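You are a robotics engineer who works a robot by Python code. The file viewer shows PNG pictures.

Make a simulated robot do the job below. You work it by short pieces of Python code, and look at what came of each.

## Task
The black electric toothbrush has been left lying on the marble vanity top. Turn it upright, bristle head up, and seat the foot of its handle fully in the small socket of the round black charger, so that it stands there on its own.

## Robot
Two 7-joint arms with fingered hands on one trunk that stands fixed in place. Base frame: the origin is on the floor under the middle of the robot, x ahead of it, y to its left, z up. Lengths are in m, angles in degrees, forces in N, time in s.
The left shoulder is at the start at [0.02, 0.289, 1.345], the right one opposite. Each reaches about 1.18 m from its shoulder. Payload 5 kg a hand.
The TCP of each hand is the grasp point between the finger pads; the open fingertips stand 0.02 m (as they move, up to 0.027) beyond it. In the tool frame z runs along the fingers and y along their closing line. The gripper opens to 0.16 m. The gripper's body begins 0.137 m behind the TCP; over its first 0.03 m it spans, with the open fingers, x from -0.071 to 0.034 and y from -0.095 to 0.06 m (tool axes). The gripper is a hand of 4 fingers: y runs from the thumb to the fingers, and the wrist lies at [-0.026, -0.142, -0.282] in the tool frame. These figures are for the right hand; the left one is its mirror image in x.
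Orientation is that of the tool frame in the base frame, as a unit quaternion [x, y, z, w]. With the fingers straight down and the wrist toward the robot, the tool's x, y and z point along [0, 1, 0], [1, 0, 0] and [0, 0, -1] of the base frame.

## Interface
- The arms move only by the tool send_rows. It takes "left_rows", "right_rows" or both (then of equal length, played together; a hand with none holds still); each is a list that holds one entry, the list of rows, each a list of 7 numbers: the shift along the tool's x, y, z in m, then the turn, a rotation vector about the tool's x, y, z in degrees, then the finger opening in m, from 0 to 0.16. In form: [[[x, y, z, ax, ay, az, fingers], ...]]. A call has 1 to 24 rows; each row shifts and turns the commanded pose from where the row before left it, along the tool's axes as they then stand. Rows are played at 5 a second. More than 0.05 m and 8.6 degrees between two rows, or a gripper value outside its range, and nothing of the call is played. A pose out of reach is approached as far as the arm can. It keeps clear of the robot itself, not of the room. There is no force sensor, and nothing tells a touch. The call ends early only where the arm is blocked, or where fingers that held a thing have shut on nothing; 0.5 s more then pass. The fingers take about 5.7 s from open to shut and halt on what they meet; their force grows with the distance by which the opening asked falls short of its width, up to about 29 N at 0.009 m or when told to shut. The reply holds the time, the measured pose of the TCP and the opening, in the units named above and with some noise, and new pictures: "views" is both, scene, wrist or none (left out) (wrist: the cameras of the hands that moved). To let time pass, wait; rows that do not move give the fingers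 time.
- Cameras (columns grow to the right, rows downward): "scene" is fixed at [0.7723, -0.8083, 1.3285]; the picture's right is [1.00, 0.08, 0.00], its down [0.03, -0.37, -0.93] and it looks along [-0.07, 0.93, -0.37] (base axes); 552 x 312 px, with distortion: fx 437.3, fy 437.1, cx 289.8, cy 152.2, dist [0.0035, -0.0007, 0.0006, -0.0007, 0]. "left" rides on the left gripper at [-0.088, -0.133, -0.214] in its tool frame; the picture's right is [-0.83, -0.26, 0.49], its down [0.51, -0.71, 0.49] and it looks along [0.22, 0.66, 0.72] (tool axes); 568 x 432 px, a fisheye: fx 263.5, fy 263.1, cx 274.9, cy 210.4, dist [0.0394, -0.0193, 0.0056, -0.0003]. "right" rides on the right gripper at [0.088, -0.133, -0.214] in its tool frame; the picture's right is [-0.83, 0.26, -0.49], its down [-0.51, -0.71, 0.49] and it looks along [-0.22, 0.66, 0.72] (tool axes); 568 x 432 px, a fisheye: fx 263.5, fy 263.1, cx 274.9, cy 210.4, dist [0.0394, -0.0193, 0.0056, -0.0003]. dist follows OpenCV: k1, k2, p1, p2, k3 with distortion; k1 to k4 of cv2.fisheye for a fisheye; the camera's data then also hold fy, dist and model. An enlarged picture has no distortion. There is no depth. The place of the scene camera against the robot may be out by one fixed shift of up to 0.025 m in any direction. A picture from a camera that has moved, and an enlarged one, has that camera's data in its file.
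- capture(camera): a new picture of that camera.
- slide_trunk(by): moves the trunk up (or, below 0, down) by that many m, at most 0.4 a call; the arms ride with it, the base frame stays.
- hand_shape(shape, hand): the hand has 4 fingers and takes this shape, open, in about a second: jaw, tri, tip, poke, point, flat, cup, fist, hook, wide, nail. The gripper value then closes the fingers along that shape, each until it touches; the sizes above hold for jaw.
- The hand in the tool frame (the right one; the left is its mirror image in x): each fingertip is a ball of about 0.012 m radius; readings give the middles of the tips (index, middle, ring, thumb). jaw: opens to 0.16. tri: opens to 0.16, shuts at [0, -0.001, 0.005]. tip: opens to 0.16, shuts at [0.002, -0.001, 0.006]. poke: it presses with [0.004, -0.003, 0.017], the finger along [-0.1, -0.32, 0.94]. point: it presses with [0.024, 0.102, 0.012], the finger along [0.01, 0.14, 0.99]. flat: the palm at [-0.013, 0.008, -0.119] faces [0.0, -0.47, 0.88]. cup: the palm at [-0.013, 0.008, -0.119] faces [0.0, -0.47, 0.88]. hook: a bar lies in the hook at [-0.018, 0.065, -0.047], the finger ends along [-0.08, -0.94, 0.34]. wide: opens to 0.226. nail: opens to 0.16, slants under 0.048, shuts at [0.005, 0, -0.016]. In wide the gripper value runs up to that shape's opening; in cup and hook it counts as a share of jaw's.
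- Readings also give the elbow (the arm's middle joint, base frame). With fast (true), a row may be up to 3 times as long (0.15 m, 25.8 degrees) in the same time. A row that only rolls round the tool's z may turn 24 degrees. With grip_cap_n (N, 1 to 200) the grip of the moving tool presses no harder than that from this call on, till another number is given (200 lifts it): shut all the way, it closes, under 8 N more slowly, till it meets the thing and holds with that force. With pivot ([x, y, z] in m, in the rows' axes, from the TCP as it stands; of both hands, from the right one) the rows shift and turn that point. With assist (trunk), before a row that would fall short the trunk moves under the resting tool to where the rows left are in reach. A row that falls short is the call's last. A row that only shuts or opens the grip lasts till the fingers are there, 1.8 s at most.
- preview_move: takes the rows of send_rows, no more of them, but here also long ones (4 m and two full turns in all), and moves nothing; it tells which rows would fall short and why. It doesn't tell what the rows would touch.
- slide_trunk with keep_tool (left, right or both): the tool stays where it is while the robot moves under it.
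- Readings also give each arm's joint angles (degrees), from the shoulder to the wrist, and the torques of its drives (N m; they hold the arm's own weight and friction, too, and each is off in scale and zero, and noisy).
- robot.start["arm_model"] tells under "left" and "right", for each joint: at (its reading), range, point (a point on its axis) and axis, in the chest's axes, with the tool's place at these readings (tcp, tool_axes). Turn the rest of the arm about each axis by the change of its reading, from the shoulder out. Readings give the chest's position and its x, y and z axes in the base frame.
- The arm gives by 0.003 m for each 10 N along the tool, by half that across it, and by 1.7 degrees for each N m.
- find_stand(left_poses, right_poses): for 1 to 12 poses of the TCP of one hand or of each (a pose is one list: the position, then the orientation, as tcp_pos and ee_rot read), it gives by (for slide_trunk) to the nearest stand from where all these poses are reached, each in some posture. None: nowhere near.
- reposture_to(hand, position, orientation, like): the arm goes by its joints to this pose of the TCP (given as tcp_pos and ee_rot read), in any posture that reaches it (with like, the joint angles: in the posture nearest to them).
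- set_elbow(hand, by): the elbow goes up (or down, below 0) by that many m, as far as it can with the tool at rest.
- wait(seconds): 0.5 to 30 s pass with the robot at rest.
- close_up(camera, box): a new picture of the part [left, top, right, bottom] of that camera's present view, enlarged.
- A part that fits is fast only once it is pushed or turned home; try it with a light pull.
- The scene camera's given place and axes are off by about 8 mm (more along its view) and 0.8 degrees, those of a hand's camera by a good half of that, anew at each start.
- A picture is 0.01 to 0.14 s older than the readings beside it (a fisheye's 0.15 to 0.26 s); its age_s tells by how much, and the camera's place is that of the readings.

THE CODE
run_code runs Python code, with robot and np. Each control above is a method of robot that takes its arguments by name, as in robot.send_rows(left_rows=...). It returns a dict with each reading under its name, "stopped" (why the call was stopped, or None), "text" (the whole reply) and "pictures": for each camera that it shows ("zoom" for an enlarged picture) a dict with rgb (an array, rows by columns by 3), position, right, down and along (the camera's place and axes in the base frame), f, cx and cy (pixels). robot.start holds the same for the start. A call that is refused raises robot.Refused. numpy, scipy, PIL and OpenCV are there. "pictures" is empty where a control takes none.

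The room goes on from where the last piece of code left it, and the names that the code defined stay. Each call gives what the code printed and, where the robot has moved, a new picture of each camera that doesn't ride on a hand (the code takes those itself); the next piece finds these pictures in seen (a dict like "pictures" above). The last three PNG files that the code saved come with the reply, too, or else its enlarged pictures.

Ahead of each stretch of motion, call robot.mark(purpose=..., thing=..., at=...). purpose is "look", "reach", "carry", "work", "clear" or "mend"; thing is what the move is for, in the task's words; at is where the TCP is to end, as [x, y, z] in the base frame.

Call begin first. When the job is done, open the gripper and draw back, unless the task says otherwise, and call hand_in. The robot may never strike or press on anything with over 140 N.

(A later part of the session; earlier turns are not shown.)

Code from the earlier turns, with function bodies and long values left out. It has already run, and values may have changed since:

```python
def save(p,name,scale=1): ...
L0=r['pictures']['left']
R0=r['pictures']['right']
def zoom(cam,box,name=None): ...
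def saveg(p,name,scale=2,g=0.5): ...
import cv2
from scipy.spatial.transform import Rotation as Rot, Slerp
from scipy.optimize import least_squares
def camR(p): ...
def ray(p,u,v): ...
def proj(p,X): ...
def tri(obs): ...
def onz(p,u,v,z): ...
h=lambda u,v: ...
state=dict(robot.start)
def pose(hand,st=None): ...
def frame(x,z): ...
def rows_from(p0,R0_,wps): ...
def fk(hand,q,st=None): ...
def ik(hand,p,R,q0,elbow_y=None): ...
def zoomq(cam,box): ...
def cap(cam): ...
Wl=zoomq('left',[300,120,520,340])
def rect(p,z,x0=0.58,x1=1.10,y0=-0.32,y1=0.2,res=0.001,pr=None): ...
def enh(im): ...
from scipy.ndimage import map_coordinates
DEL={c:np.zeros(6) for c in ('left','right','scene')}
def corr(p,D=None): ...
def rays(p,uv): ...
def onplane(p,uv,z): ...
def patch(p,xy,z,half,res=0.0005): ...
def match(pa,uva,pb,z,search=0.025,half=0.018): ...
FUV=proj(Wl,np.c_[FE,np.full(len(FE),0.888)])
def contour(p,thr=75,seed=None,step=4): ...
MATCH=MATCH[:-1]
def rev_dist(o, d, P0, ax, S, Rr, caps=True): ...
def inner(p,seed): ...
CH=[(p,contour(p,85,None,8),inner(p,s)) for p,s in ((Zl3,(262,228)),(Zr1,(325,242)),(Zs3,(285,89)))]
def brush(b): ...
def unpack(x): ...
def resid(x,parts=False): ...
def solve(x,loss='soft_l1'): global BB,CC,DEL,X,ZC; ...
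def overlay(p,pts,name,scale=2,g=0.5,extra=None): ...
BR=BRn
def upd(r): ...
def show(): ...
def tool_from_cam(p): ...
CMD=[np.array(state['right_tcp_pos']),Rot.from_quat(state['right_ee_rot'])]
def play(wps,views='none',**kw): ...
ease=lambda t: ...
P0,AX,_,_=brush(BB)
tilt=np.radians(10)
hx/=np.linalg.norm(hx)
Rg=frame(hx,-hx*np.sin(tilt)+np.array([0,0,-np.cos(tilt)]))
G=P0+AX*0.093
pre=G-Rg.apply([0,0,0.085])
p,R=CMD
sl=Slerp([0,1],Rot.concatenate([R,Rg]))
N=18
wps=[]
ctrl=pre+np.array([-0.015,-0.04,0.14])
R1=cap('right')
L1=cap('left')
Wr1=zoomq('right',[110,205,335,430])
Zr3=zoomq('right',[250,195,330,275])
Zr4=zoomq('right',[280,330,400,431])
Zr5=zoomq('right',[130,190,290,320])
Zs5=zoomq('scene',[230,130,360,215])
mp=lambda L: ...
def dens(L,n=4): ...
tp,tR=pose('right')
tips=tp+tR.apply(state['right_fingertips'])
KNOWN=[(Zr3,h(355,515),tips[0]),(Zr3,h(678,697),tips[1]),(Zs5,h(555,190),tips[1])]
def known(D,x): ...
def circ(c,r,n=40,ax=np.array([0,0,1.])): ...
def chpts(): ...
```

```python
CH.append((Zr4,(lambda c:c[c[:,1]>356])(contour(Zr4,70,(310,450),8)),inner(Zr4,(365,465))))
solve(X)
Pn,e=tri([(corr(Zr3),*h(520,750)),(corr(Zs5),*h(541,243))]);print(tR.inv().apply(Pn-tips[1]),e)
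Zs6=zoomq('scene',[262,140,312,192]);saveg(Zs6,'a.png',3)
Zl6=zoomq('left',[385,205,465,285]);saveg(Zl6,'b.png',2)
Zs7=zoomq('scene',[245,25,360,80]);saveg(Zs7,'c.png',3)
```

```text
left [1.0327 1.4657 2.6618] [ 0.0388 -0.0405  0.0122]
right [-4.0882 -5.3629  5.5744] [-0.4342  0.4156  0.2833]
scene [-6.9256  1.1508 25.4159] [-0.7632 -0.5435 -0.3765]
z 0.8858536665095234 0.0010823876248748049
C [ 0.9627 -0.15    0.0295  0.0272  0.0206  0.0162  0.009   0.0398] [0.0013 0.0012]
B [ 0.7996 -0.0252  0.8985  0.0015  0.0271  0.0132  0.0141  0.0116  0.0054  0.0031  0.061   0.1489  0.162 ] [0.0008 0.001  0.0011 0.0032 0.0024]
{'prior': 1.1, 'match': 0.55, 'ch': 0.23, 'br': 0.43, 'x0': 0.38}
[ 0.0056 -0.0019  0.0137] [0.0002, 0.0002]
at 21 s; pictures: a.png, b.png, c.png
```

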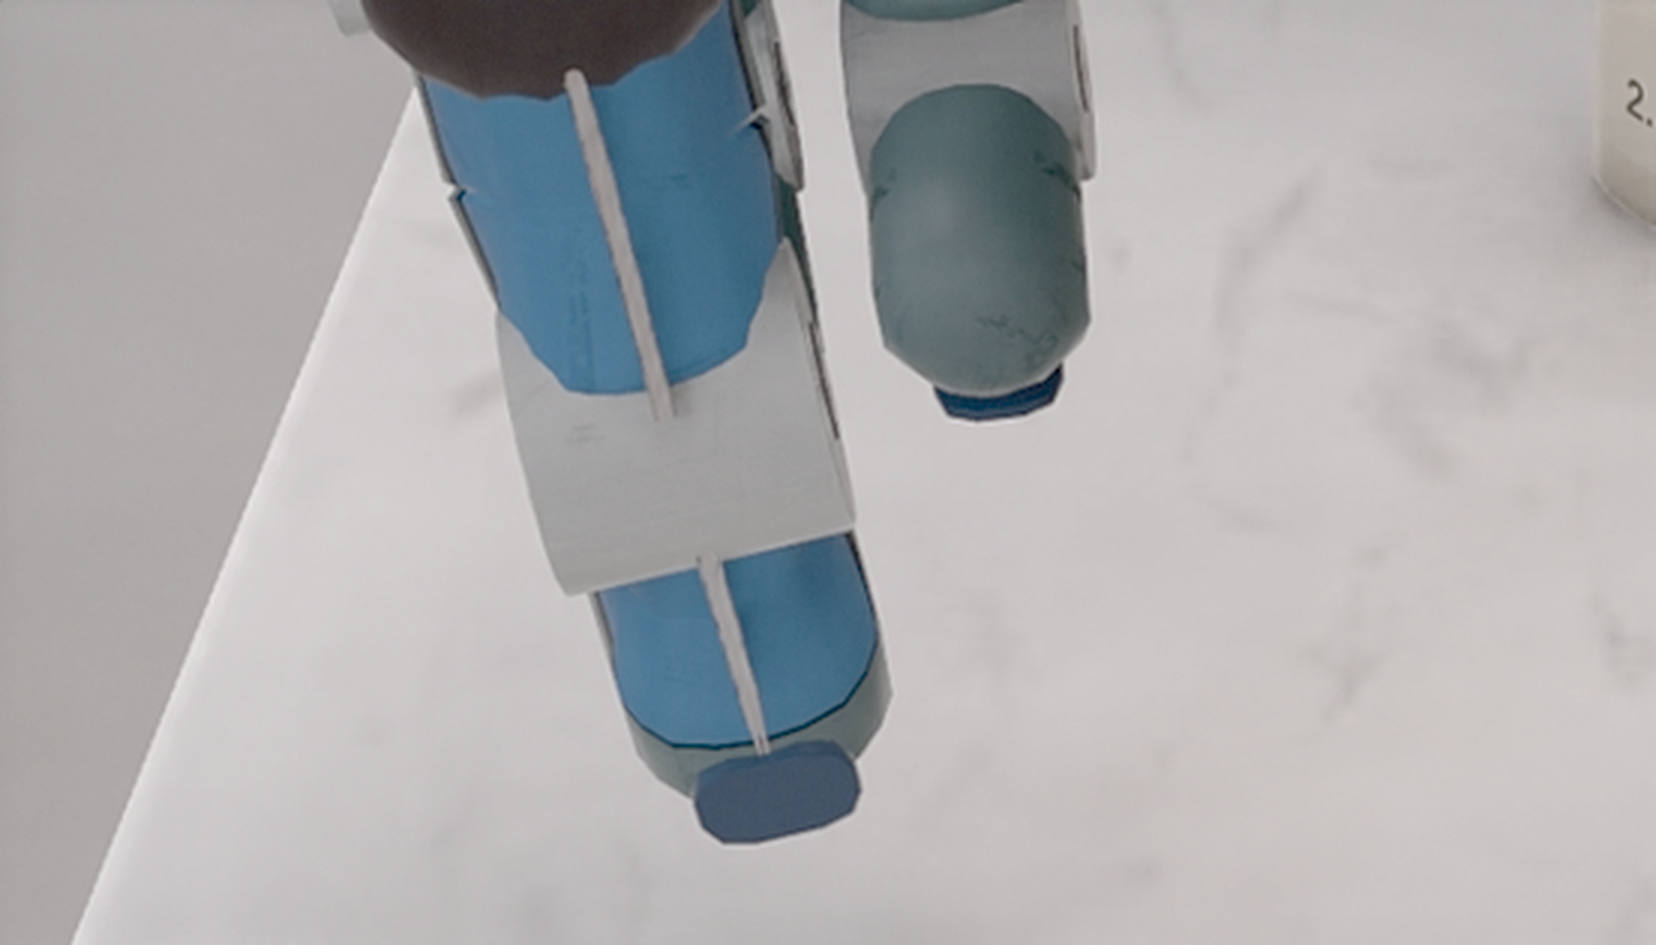

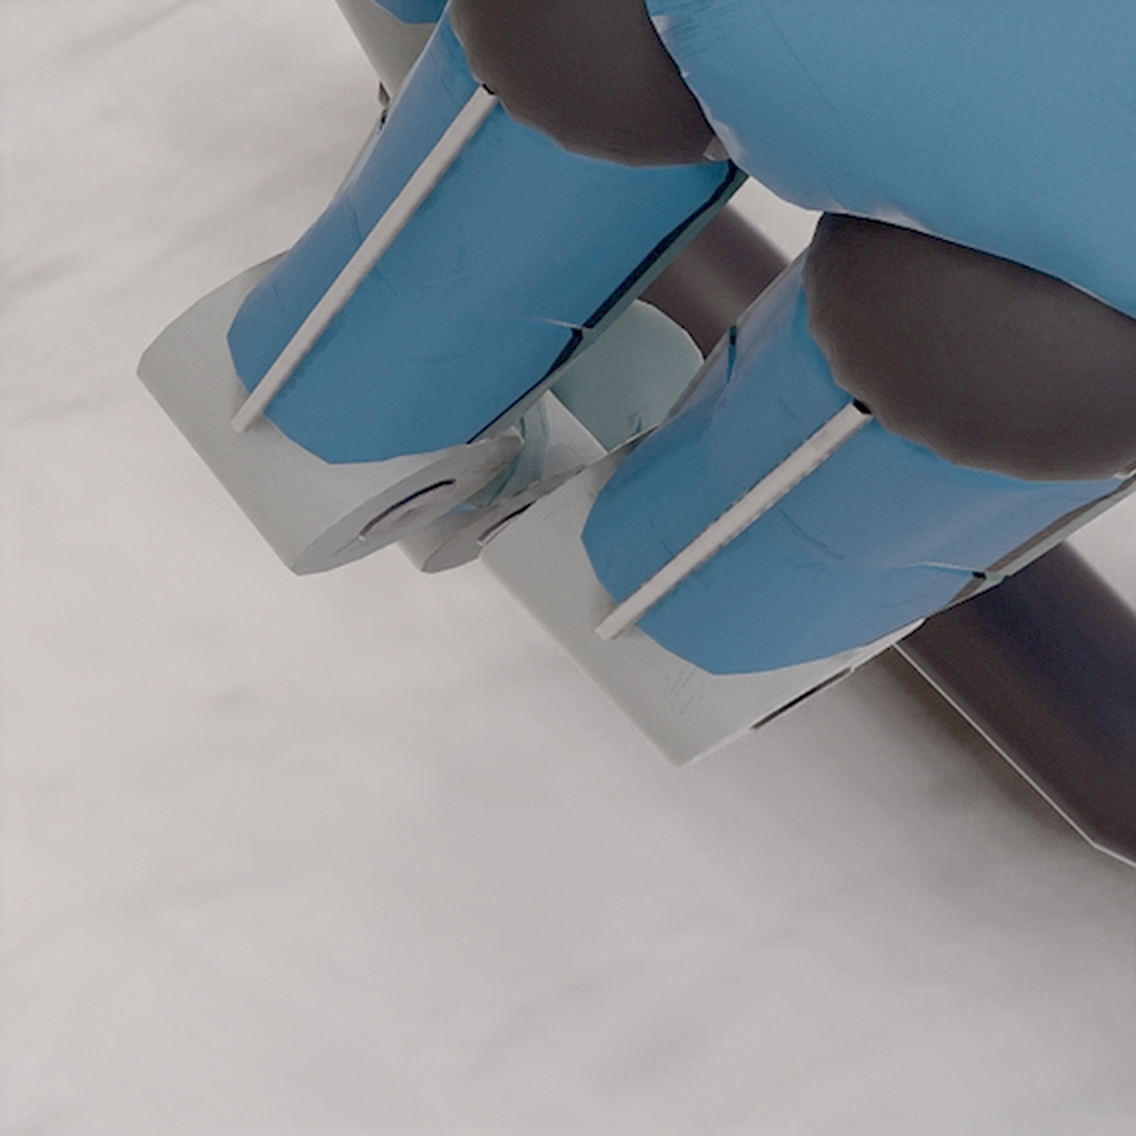

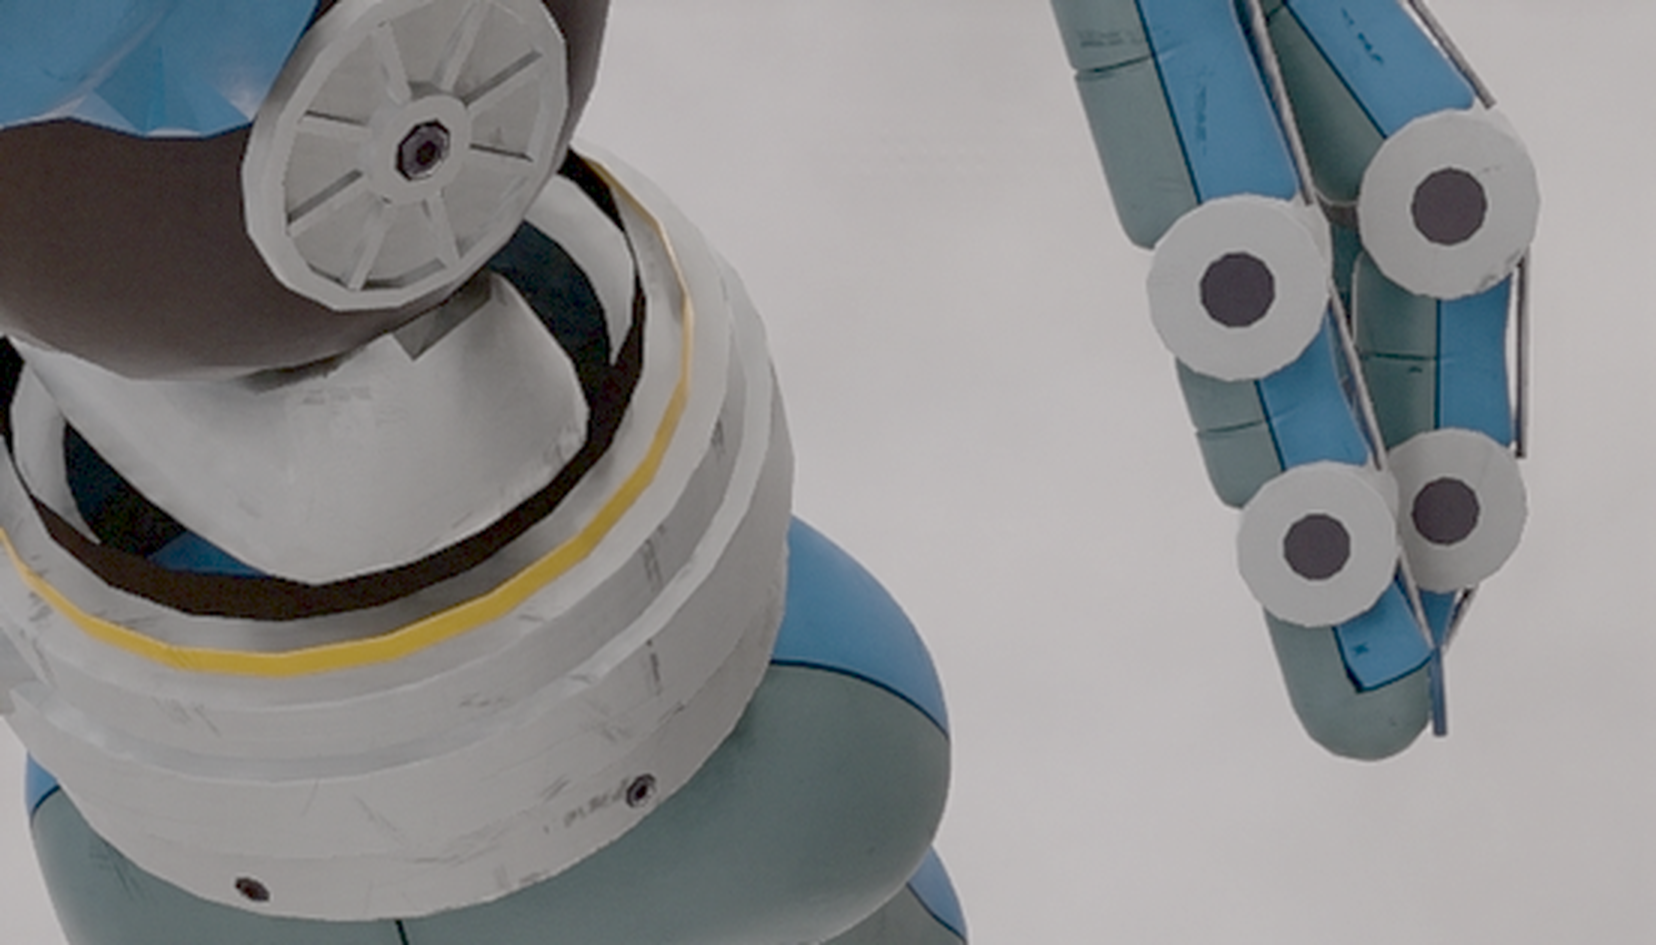

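```python
P0,AX,_,_=brush(BB)
tilt=np.radians(5);hx=np.array([AX[0],AX[1],0]);hx/=np.linalg.norm(hx)
Rg=frame(hx,-hx*np.sin(tilt)+np.array([0,0,-np.cos(tilt)]))
G=P0+AX*0.091
off=pose('right')[0]-CMD[0]
Gt=np.array([G[0]-0.0005,G[1]+0.001,0.9098])-off
p,R=CMD;sl=Slerp([0,1],Rot.concatenate([R,Rg]));wps=[]
for t in (0.17,0.38,0.58,0.75,0.88,0.96,1.0):
    wps.append((p+(Gt-p)*t,sl(min(1,t*1.3)),0.06-0.012*min(1,t*1.7)))
r=play(wps)
Zs8=zoomq('scene',[245,170,350,230]);saveg(Zs8,'a.png',2)
Zr8=zoomq('right',[170,190,330,350]);saveg(Zr8,'b.png',2)
tp2,tR2=pose('right');print(tp2+tR2.apply(state['right_fingertips']))
```

```text
max step 0.0163 1.37 7
err mm [-2.2853  0.3509  0.5413] deg [-0.1147 -0.2727  0.0786]
stopped None
t 23.5
right_tcp_pos [0.7065, -0.025, 0.9092]
right_ee_rot [0.0, 0.999, -0.001, 0.046]
right_opening 0.0493
right_fingertips [[0.0148, 0.0366, 0.0059], [-0.015, 0.0364, 0.0053], [-0.044, -0.0109, -0.0868], [-0.0001, -0.0381, 0.0046]]
right_joint angles [97.0, 23.1, 58.6, 79.9, -44.9, -34.5, -62.3]
right_joint torques [53.14, 1.87, 20.32, -6.46, 1.63, 2.16, 0.36]
right_elbow [0.4407, -0.4385, 1.3788]
chest position [0.0116, 0.0002, 1.344]
[[ 0.6923  0.0116  0.9019]
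 [ 0.7219  0.0114  0.9052]
 [ 0.7423 -0.0357  0.9997]
 [ 0.707  -0.0631  0.9047]]
at 24 s; pictures: scene, a.png, b.png
```

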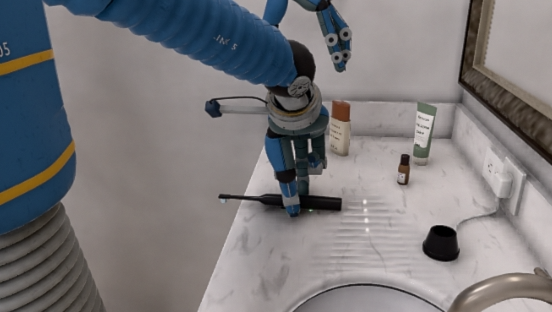

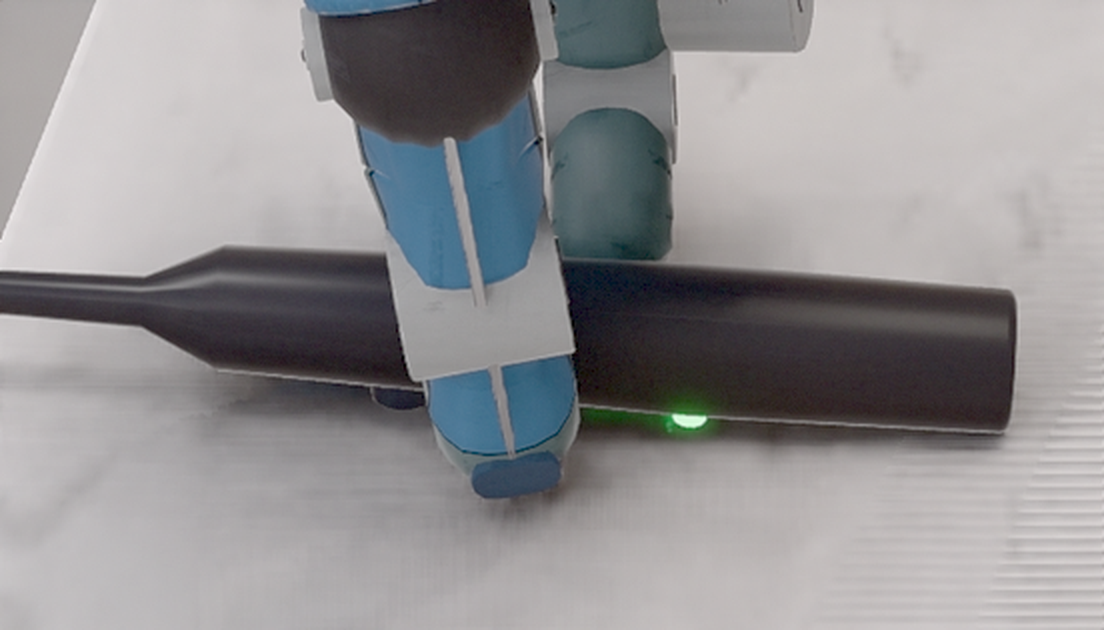

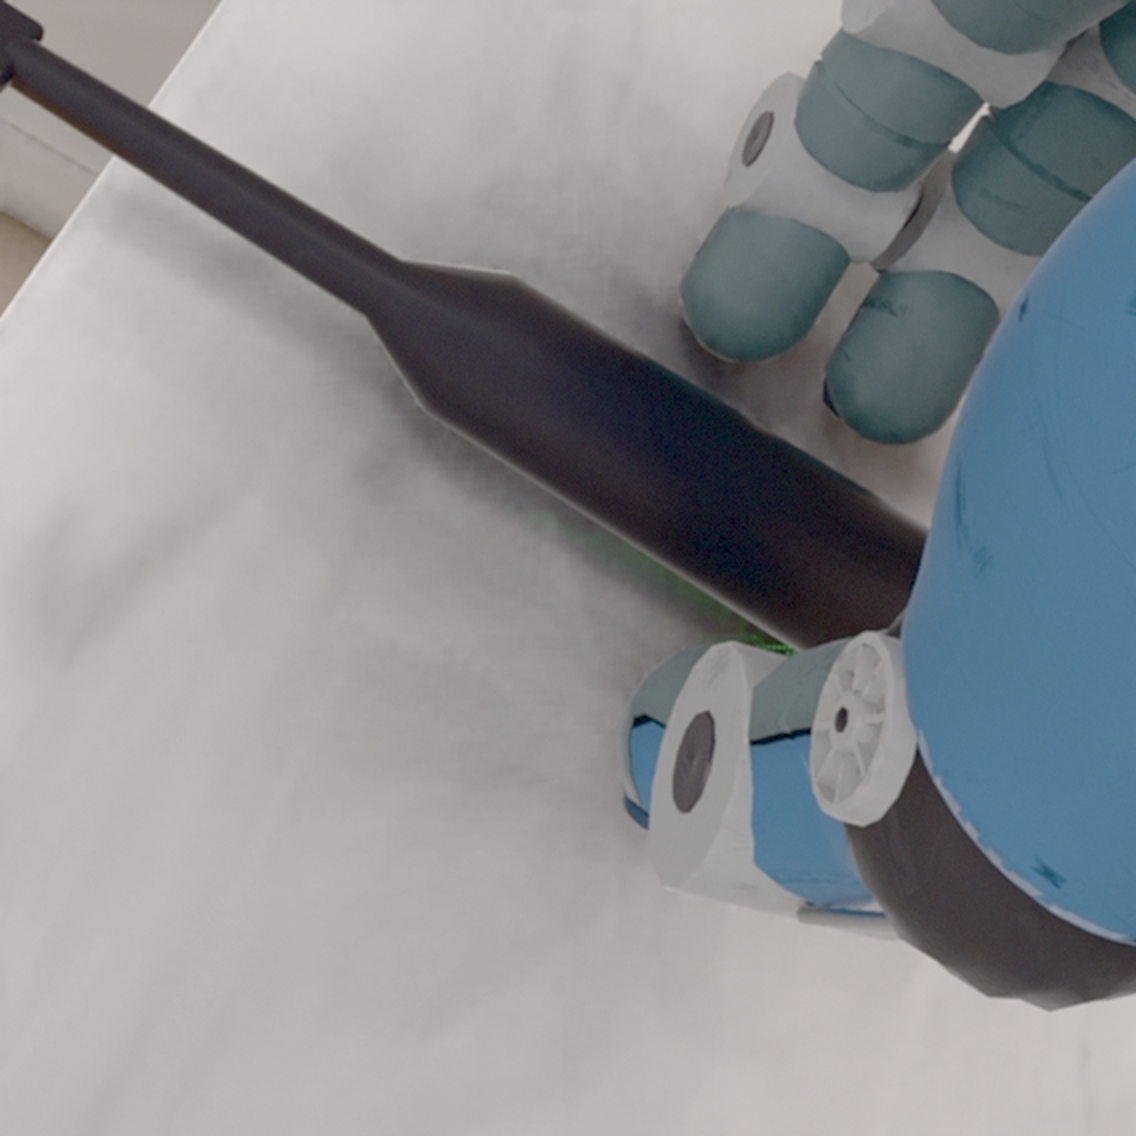

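```python
Gt2=CMD[0]+[0,0.0003,-0.0014]
r=play([(Gt2,Rg,0.04),(Gt2,Rg,0.0)],grip_cap_n=15)
Zs9=zoomq('scene',[245,170,350,230]);saveg(Zs9,'a.png',2)
Zr9=zoomq('right',[135,160,335,360]);saveg(Zr9,'b.png',2)
tp3,tR3=pose('right');print(tp3+tR3.apply(state['right_fingertips']));print(r['text'])
```

```text
max step 0.0014 0.0 2
err mm [-1.5853  0.8509  1.8413] deg [-0.1147 -0.2727  0.0786]
stopped None
t 26.1
right_tcp_pos [0.7072, -0.0242, 0.9091]
right_ee_rot [0.0, 0.999, -0.001, 0.046]
right_opening 0.0232
right_fingertips [[0.0151, 0.021, 0.0053], [-0.0152, 0.0209, 0.006], [-0.0445, -0.0105, -0.0963], [-0.0002, -0.0268, 0.0038]]
right_joint angles [97.0, 23.1, 58.6, 80.0, -44.9, -34.4, -62.3]
right_joint torques [53.69, 2.6, 20.54, -6.73, 1.61, 2.14, 0.35]
right_elbow [0.4417, -0.4354, 1.3774]
chest position [0.0116, 0.0002, 1.3439]
[[ 0.6927 -0.0032  0.9024]
 [ 0.7229 -0.0033  0.9045]
 [ 0.7427 -0.0345  1.0091]
 [ 0.7077 -0.051   0.9054]]
t: 26.1
left_tcp_pos: [0.7005, 0.2029, 1.131]
left_ee_rot: [0.708, 0.707, 0.0, -0.001]
left_opening: 0.1595
left_shape: jaw
left_fingertips: [[-0.0099, 0.0911, 0.0043], [0.0192, 0.0917, 0.0058], [0.0481, 0.0926, -0.0001], [-0.0002, -0.0932, 0.0029]]
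left_joint angles: [151.7, -7.1, 2.8, 112.6, 11.9, -1.6, -4.4]
left_joint torques: [35.61, 3.16, -4.47, -18.26, 0.16, 3.77, -0.03]
left_elbow: [0.2584, 0.23, 1.7181]
right_tcp_pos: [0.7072, -0.0242, 0.9091]
right_ee_rot: [0.0, 0.999, -0.001, 0.046]
right_opening: 0.0232
right_shape: tri
right_fingertips: [[0.0151, 0.021, 0.0053], [-0.0152, 0.0209, 0.006], [-0.0445, -0.0105, -0.0963], [-0.0002, -0.0268, 0.0038]]
right_joint angles: [97.0, 23.1, 58.6, 80.0, -44.9, -34.4, -62.3]
right_joint torques: [53.69, 2.6, 20.54, -6.73, 1.61, 2.14, 0.35]
right_elbow: [0.4417, -0.4354, 1.3774]
right joints allow a turn about the tool's z of: [80.0, -80.0]
trunk travel left (down, up): [-0.346, 0.344]
chest position: [0.0116, 0.0002, 1.3439]
chest axes: [[1.0, 0.0, -0.0083], [0.0, 1.0, 0.0002], [0.0083, -0.0002, 1.0]]
at 26 s; pictures: scene, a.png, b.png
```

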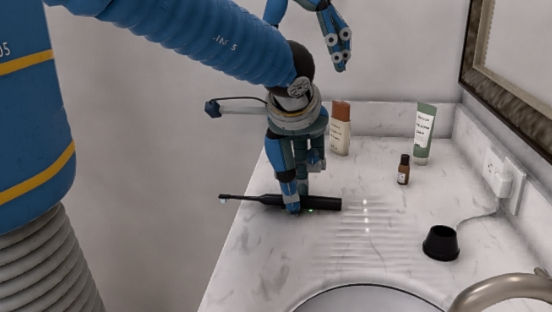

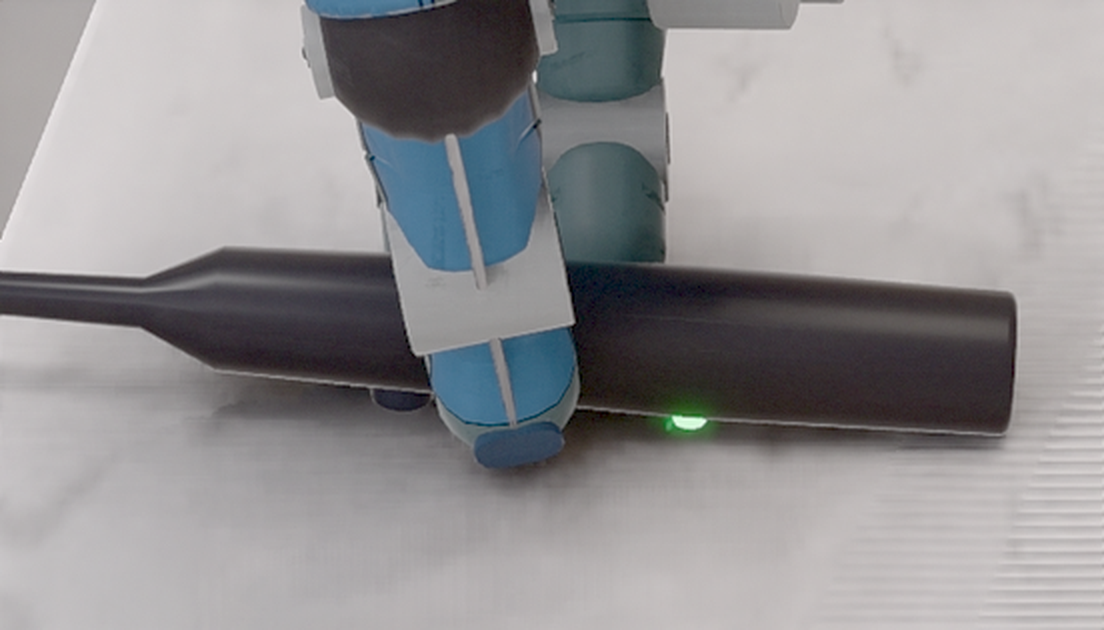

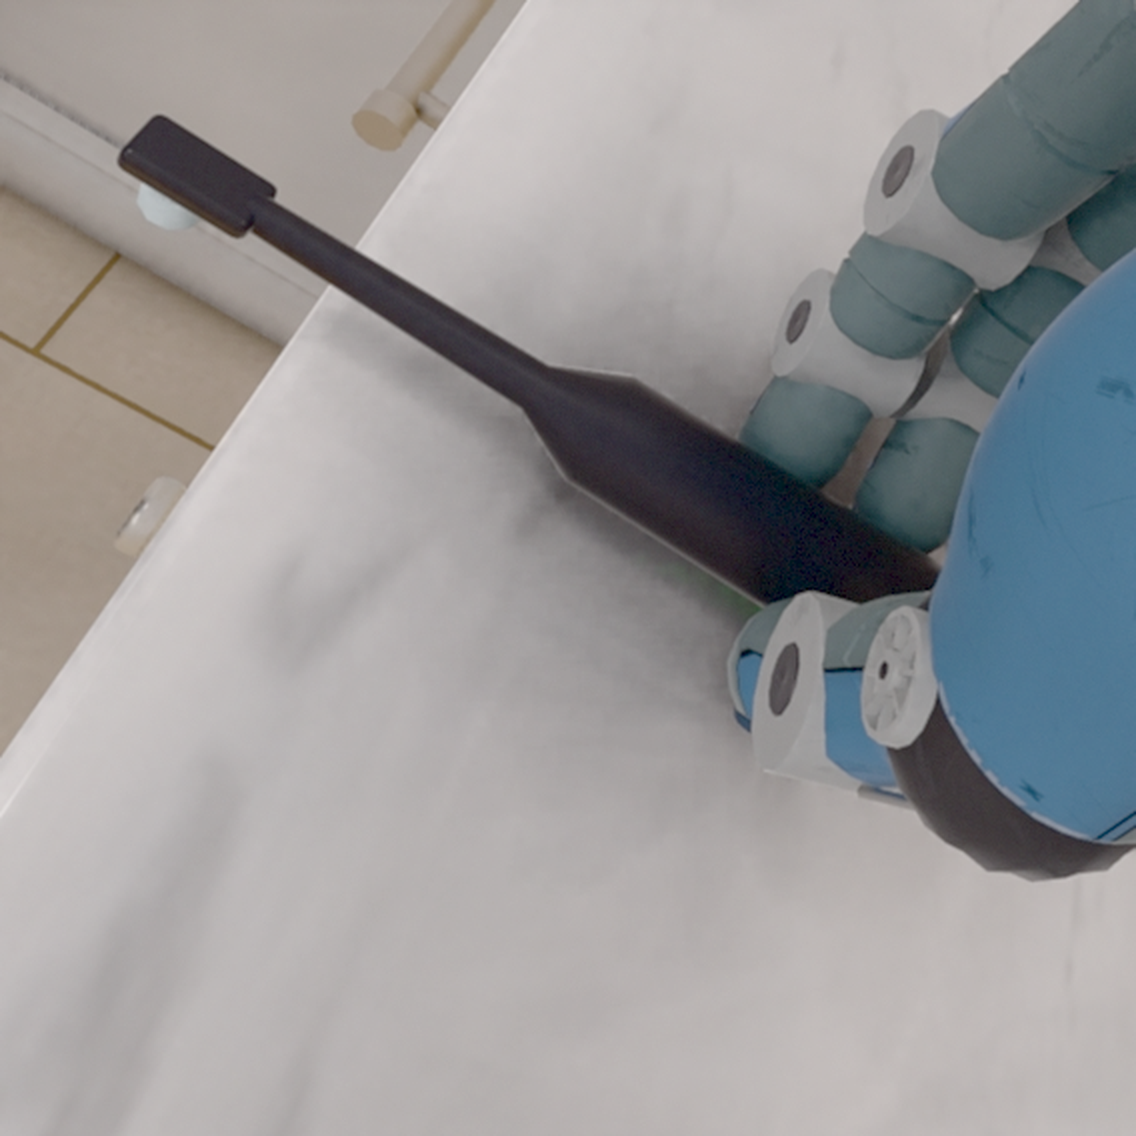

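```python
robot.mark(purpose='carry',thing='black electric toothbrush',at=[0.962,-0.15,0.99])
p=CMD[0].copy()
r=play([(p+[dx,0,dz],Rg,0.0) for dx,dz in ((0,0.006),(0,0.016),(0.001,0.03),(0.003,0.046),(0.006,0.062))])
Zr10=zoomq('right',[135,160,335,360]);saveg(Zr10,'b.png',2)
Zs10=zoomq('scene',[210,130,360,215]);saveg(Zs10,'a.png',2)
```

```text
max step 0.0163 0.0 5
err mm [-1.6853  1.8509  1.8413] deg [-0.1147 -0.2727  0.0786]
stopped None
t 27.7
right_tcp_pos [0.7131, -0.0232, 0.9711]
right_ee_rot [0.0, 0.999, -0.001, 0.046]
right_opening 0.0233
right_fingertips [[0.0151, 0.021, 0.0053], [-0.0152, 0.0209, 0.006], [-0.045, -0.0082, -0.1038], [-0.0002, -0.0268, 0.0038]]
right_joint angles [101.2, 24.0, 60.6, 81.0, -45.0, -38.7, -59.4]
right_joint torques [54.21, 1.83, 21.43, -7.67, 1.82, 2.26, 0.3]
right_elbow [0.436, -0.4399, 1.4089]
chest position [0.0117, 0.0001, 1.3435]
at 28 s; pictures: scene, b.png, a.png
```

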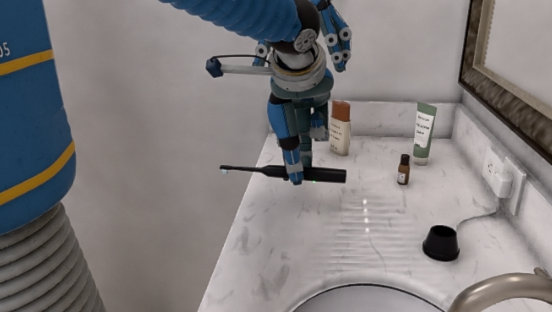

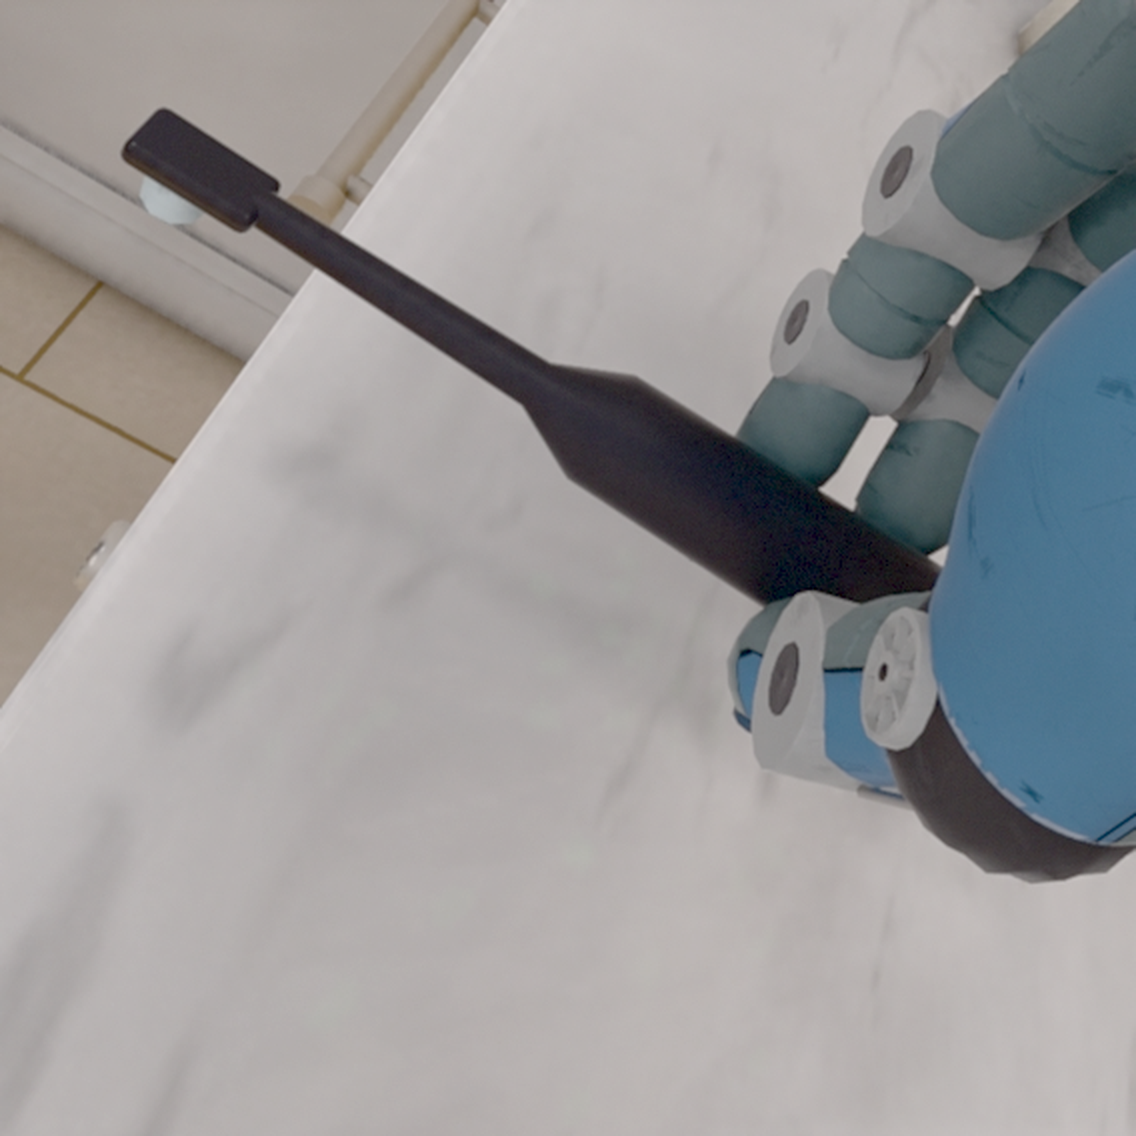

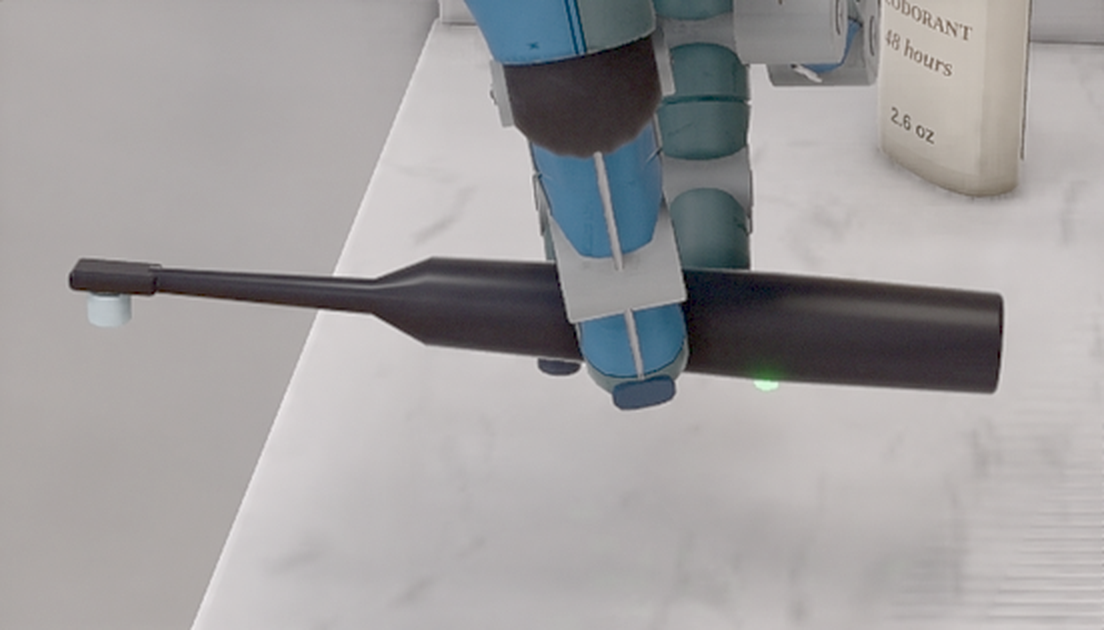

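```python
_,_,PS,PR=brush(BB)
def silhouette(p,P0,ax,srange):
    q=corr(p);out=[]
    for s in srange:
        c=P0+ax*s;n=np.cross(ax,c-q['position']);n/=np.linalg.norm(n);r=np.interp(s,PS,PR)
        for sg in (1,-1):out.append((c+sg*n*r,sg*n))
    if srange[0]<0.01:
        v=P0-q['position'];n=np.cross(ax,v);n/=np.linalg.norm(n);m=np.cross(n,ax)
        if v@ax<0:m=-m
        for a in np.radians(np.linspace(-60,60,9)):
            out.append((P0+(PR[0]+.0005)*(m*np.cos(a)+n*np.sin(a)),-ax))
    return out
def edges(p,P0,ax,srange,reach=0.003):
    q=corr(p);g=cv2.GaussianBlur(cv2.cvtColor(p['rgb'],cv2.COLOR_RGB2GRAY).astype(np.float32),(0,0),0.6);H,W=g.shape;E=[]
    for P,n in silhouette(p,P0,ax,srange):
        uv=proj(q,P+np.outer(np.linspace(-reach,reach,81),n))
        if uv.min()<1 or uv[:,0].max()>W-2 or uv[:,1].max()>H-2:continue
        v=map_coordinates(g,uv[:,::-1].T,order=1);k0=int(np.argmax(v<45))
        if v[k0]>=45 or v[-6:].mean()<95:continue
        thr=(v[k0]+v[-6:].mean())/2;k=k0+int(np.argmax(v[k0:]>thr))
        if k<=k0 or k>76:continue
        f=(thr-v[k-1])/(v[k]-v[k-1]);E.append(uv[k-1]+f*(uv[k]-uv[k-1]))
    return np.array(E)
def fitbrush(views,P0,ax,reach=0.004):
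    for it in range(3):
        obs=[(p,edges(p,P0,ax,sr,reach if it==0 else 0.0025)) for p,sr in views];obs=[o for o in obs if len(o[1])]
        RR=[rays(corr(p),e) for p,e in obs]
        a=np.cross(ax,[0.3,1,0.1]);a/=np.linalg.norm(a);b=np.cross(ax,a)
        def mk(x):
            v=ax+a*x[3]+b*x[4];return P0+x[:3],v/np.linalg.norm(v)
        f=lambda x:np.concatenate([rev_dist(o,d,*mk(x),PS,PR)[0] for o,d in RR]+[x[:3]*0.02])/0.0003
        s=least_squares(f,np.zeros(5),loss='soft_l1',x_scale=0.002);P0,ax=mk(s.x)
    print('n',[len(e) for p,e in obs],'rms mm',[round(float(np.sqrt((rev_dist(o,d,P0,ax,PS,PR)[0]**2).mean())*1000),2) for o,d in RR])
    return P0,ax,obs
tp4,tR4=pose('right')
SA=np.r_[np.arange(0.004,0.06,0.005),np.arange(0.125,0.215,0.004)];SH=np.arange(0.125,0.215,0.004)
P1,A1,obs=fitbrush([(Zs10,SA),(Zr10,SH)],P0+tp4-tp3+[0,-0.002,0],AX)
Ft=tR4.inv().apply(P1-tp4);At=tR4.inv().apply(A1);print(P1,A1,'tool',Ft,At,'axis at x=0',Ft-At*Ft[0]/At[0])
SOCK=np.r_[CC[:2],ZC+CC[7]]
def place_rot(psi,At):
    a=np.radians(psi);R=frame([0,0,1],[np.cos(a),np.sin(a),0]);v=R.apply(At)
    w=np.cross(v,[0,0,1]);return Rot.from_rotvec(w/np.linalg.norm(w)*np.arcsin(np.linalg.norm(w)))*R
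Rp=place_rot(40,At);Tp=SOCK+[0,0,0.03]-Rp.apply(Ft);print(Tp,np.degrees((Rg.inv()*Rp).magnitude()))
p,R=CMD;sl=Slerp([0,1],Rot.concatenate([R,Rp]));N=24
w=np.minimum(1,np.minimum(np.arange(1,N+1)/3,np.arange(N,0,-1)/5));tt=np.minimum(np.cumsum(w)/w.sum(),1)
c1=p+[0.03,0,0.11];c2=Tp+[-0.04,0.03,0.08]
carry=[((1-t)**3*p+3*t*(1-t)**2*c1+3*t*t*(1-t)*c2+t**3*Tp,sl(t),0.0) for t in tt]
q=np.array(state['right_joint angles'])
for P,Rr,_ in carry[1::2]:
    q=ik('right',P,Rr,q);J=fk('right',q)[2]
    print(P.round(3),'foot',(P+Rr.apply(Ft)).round(3),'head',(P+Rr.apply(Ft+At*.245)).round(3),'wrist',J[5].round(3),'elb',J[3].round(2),q.round(0))
print(robot.preview_move(right_rows=[rows_from(*CMD,carry)])['text'])
print(robot.preview_move(right_rows=[rows_from(*CMD,carry[1::2]+[(Tp-[0,0,0.07],Rp,0)])])['text'])
print('faucet handle',tri([(corr(L0),*h(877,128)),(corr(R0),*h(527,234))]))
```

```text
n [79, 43] rms mm [0.21, 0.32]
[ 0.805  -0.0262  0.9603] [-0.9993  0.0081  0.0359] tool [-0.0906 -0.003   0.0192] [ 0.9918  0.0079 -0.1276] axis at x=0 [ 0.     -0.0023  0.0076]
[ 0.9584 -0.1565  1.048 ] 151.04998846816966
[ 0.72  -0.026  0.985] foot [ 0.811 -0.036  0.97 ] head [ 0.568 -0.013  0.988] wrist [ 0.716 -0.191  1.255] elb [ 0.43 -0.46  1.39] [ 99.  27.  63.  80. -42. -38. -60.]
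[ 0.736 -0.031  1.012] foot [ 0.823 -0.053  0.99 ] head [0.588 0.006 1.03 ] wrist [ 0.715 -0.238  1.252] elb [ 0.42 -0.5   1.38] [ 97.  32.  67.  81. -36. -33. -57.]
[ 0.757 -0.04   1.037] foot [ 0.837 -0.073  1.004] head [0.619 0.018 1.07 ] wrist [ 0.71  -0.278  1.24 ] elb [ 0.4  -0.53  1.35] [ 93.  37.  71.  82. -31. -28. -55.]
[ 0.782 -0.052  1.056] foot [ 0.854 -0.092  1.013] head [0.659 0.021 1.109] wrist [ 0.703 -0.311  1.221] elb [ 0.38 -0.55  1.33] [ 88.  41.  76.  83. -26. -22. -53.]
[ 0.811 -0.067  1.072] foot [ 0.872 -0.11   1.017] head [0.705 0.016 1.145] wrist [ 0.694 -0.334  1.198] elb [ 0.37 -0.57  1.29] [ 82.  43.  83.  83. -20. -16. -52.]
[ 0.84  -0.084  1.082] foot [ 0.89  -0.126  1.017] head [0.755 0.002 1.175] wrist [ 0.684 -0.344  1.172] elb [ 0.35 -0.58  1.25] [ 74.  45.  92.  84. -16.  -9. -51.]
[ 0.87  -0.101  1.087] foot [ 0.909 -0.139  1.012] head [ 0.805 -0.019  1.199] wrist [ 0.673 -0.343  1.145] elb [ 0.34 -0.58  1.21] [ 65.  44. 103.  85. -14.  -1. -49.]
[ 0.898 -0.117  1.087] foot [ 0.926 -0.148  1.004] head [ 0.854 -0.047  1.215] wrist [ 0.664 -0.329  1.119] elb [ 0.32 -0.56  1.15] [ 55.  42. 114.  85. -15.   8. -45.]
[ 0.923 -0.133  1.08 ] foot [ 0.941 -0.153  0.992] head [ 0.898 -0.079  1.221] wrist [ 0.657 -0.304  1.095] elb [ 0.31 -0.53  1.1 ] [ 47.  37. 124.  85. -18.  16. -40.]
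[ 0.944 -0.146  1.067] foot [ 0.954 -0.154  0.976] head [ 0.935 -0.114  1.217] wrist [ 0.652 -0.271  1.075] elb [ 0.3  -0.49  1.06] [ 41.  30. 132.  84. -22.  25. -34.]
[ 0.955 -0.154  1.055] foot [ 0.96  -0.152  0.962] head [ 0.956 -0.139  1.207] wrist [ 0.65  -0.242  1.062] elb [ 0.3  -0.46  1.03] [ 38.  25. 136.  83. -26.  32. -30.]
[ 0.958 -0.157  1.048] foot [ 0.963 -0.15   0.956] head [ 0.963 -0.15   1.201] wrist [ 0.65  -0.229  1.057] elb [ 0.3  -0.44  1.03] [ 37.  23. 138.  83. -27.  34. -28.]
every row is in reach
right fingertips at the last pose, as now bent (base frame): [[0.976, -0.165, 1.065], [0.973, -0.168, 1.034], [0.869, -0.218, 1.019], [0.943, -0.132, 1.05]]
every row is in reach
right fingertips at the last pose, as now bent (base frame): [[0.976, -0.165, 0.995], [0.973, -0.168, 0.964], [0.869, -0.218, 0.948], [0.943, -0.132, 0.979]]
faucet handle (array([ 1.0477, -0.2902,  0.9609]), [0.0001, 0.0001])
at 28 s; pictures: scene
```

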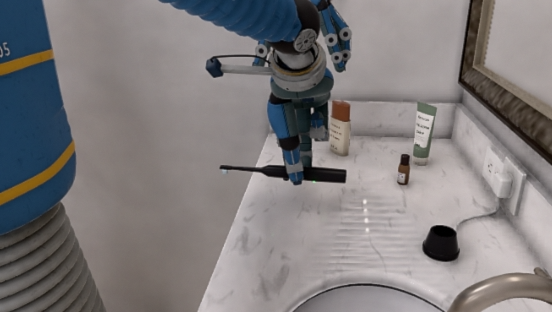

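```python
r=play(carry)
L2=cap('left');save(L2,'a.png',2)
Zr11=zoomq('right',[135,160,335,360]);saveg(Zr11,'b.png',2)
Zs11=zoomq('scene',[330,70,552,270]);saveg(Zs11,'c.png',3)
```

```text
max step 0.0178 7.19 24
err mm [-149.0056   89.44     25.3038] deg [-58.0853 -21.0834  60.0219]
stopped stopped in row 11 (right hand): the held thing left the tool; the commanded pose is now the measured one
t 30.3
right_tcp_pos [0.8094, -0.0671, 1.0733]
right_ee_rot [0.39, 0.848, 0.346, -0.091]
right_opening 0.0
right_fingertips [[0.0151, 0.0083, 0.0066], [-0.0151, 0.009, 0.0059], [-0.0434, -0.0116, -0.0875], [0.0, -0.012, 0.0049]]
right_joint angles [83.6, 44.2, 81.8, 85.8, -19.1, -14.0, -52.3]
right_joint torques [51.72, 3.56, 24.48, -0.81, 1.07, 1.13, 0.21]
right_elbow [0.3608, -0.5747, 1.3033]
chest position [0.0114, -0.0015, 1.3434]
at 31 s; pictures: scene, a.png, b.png, c.png
```

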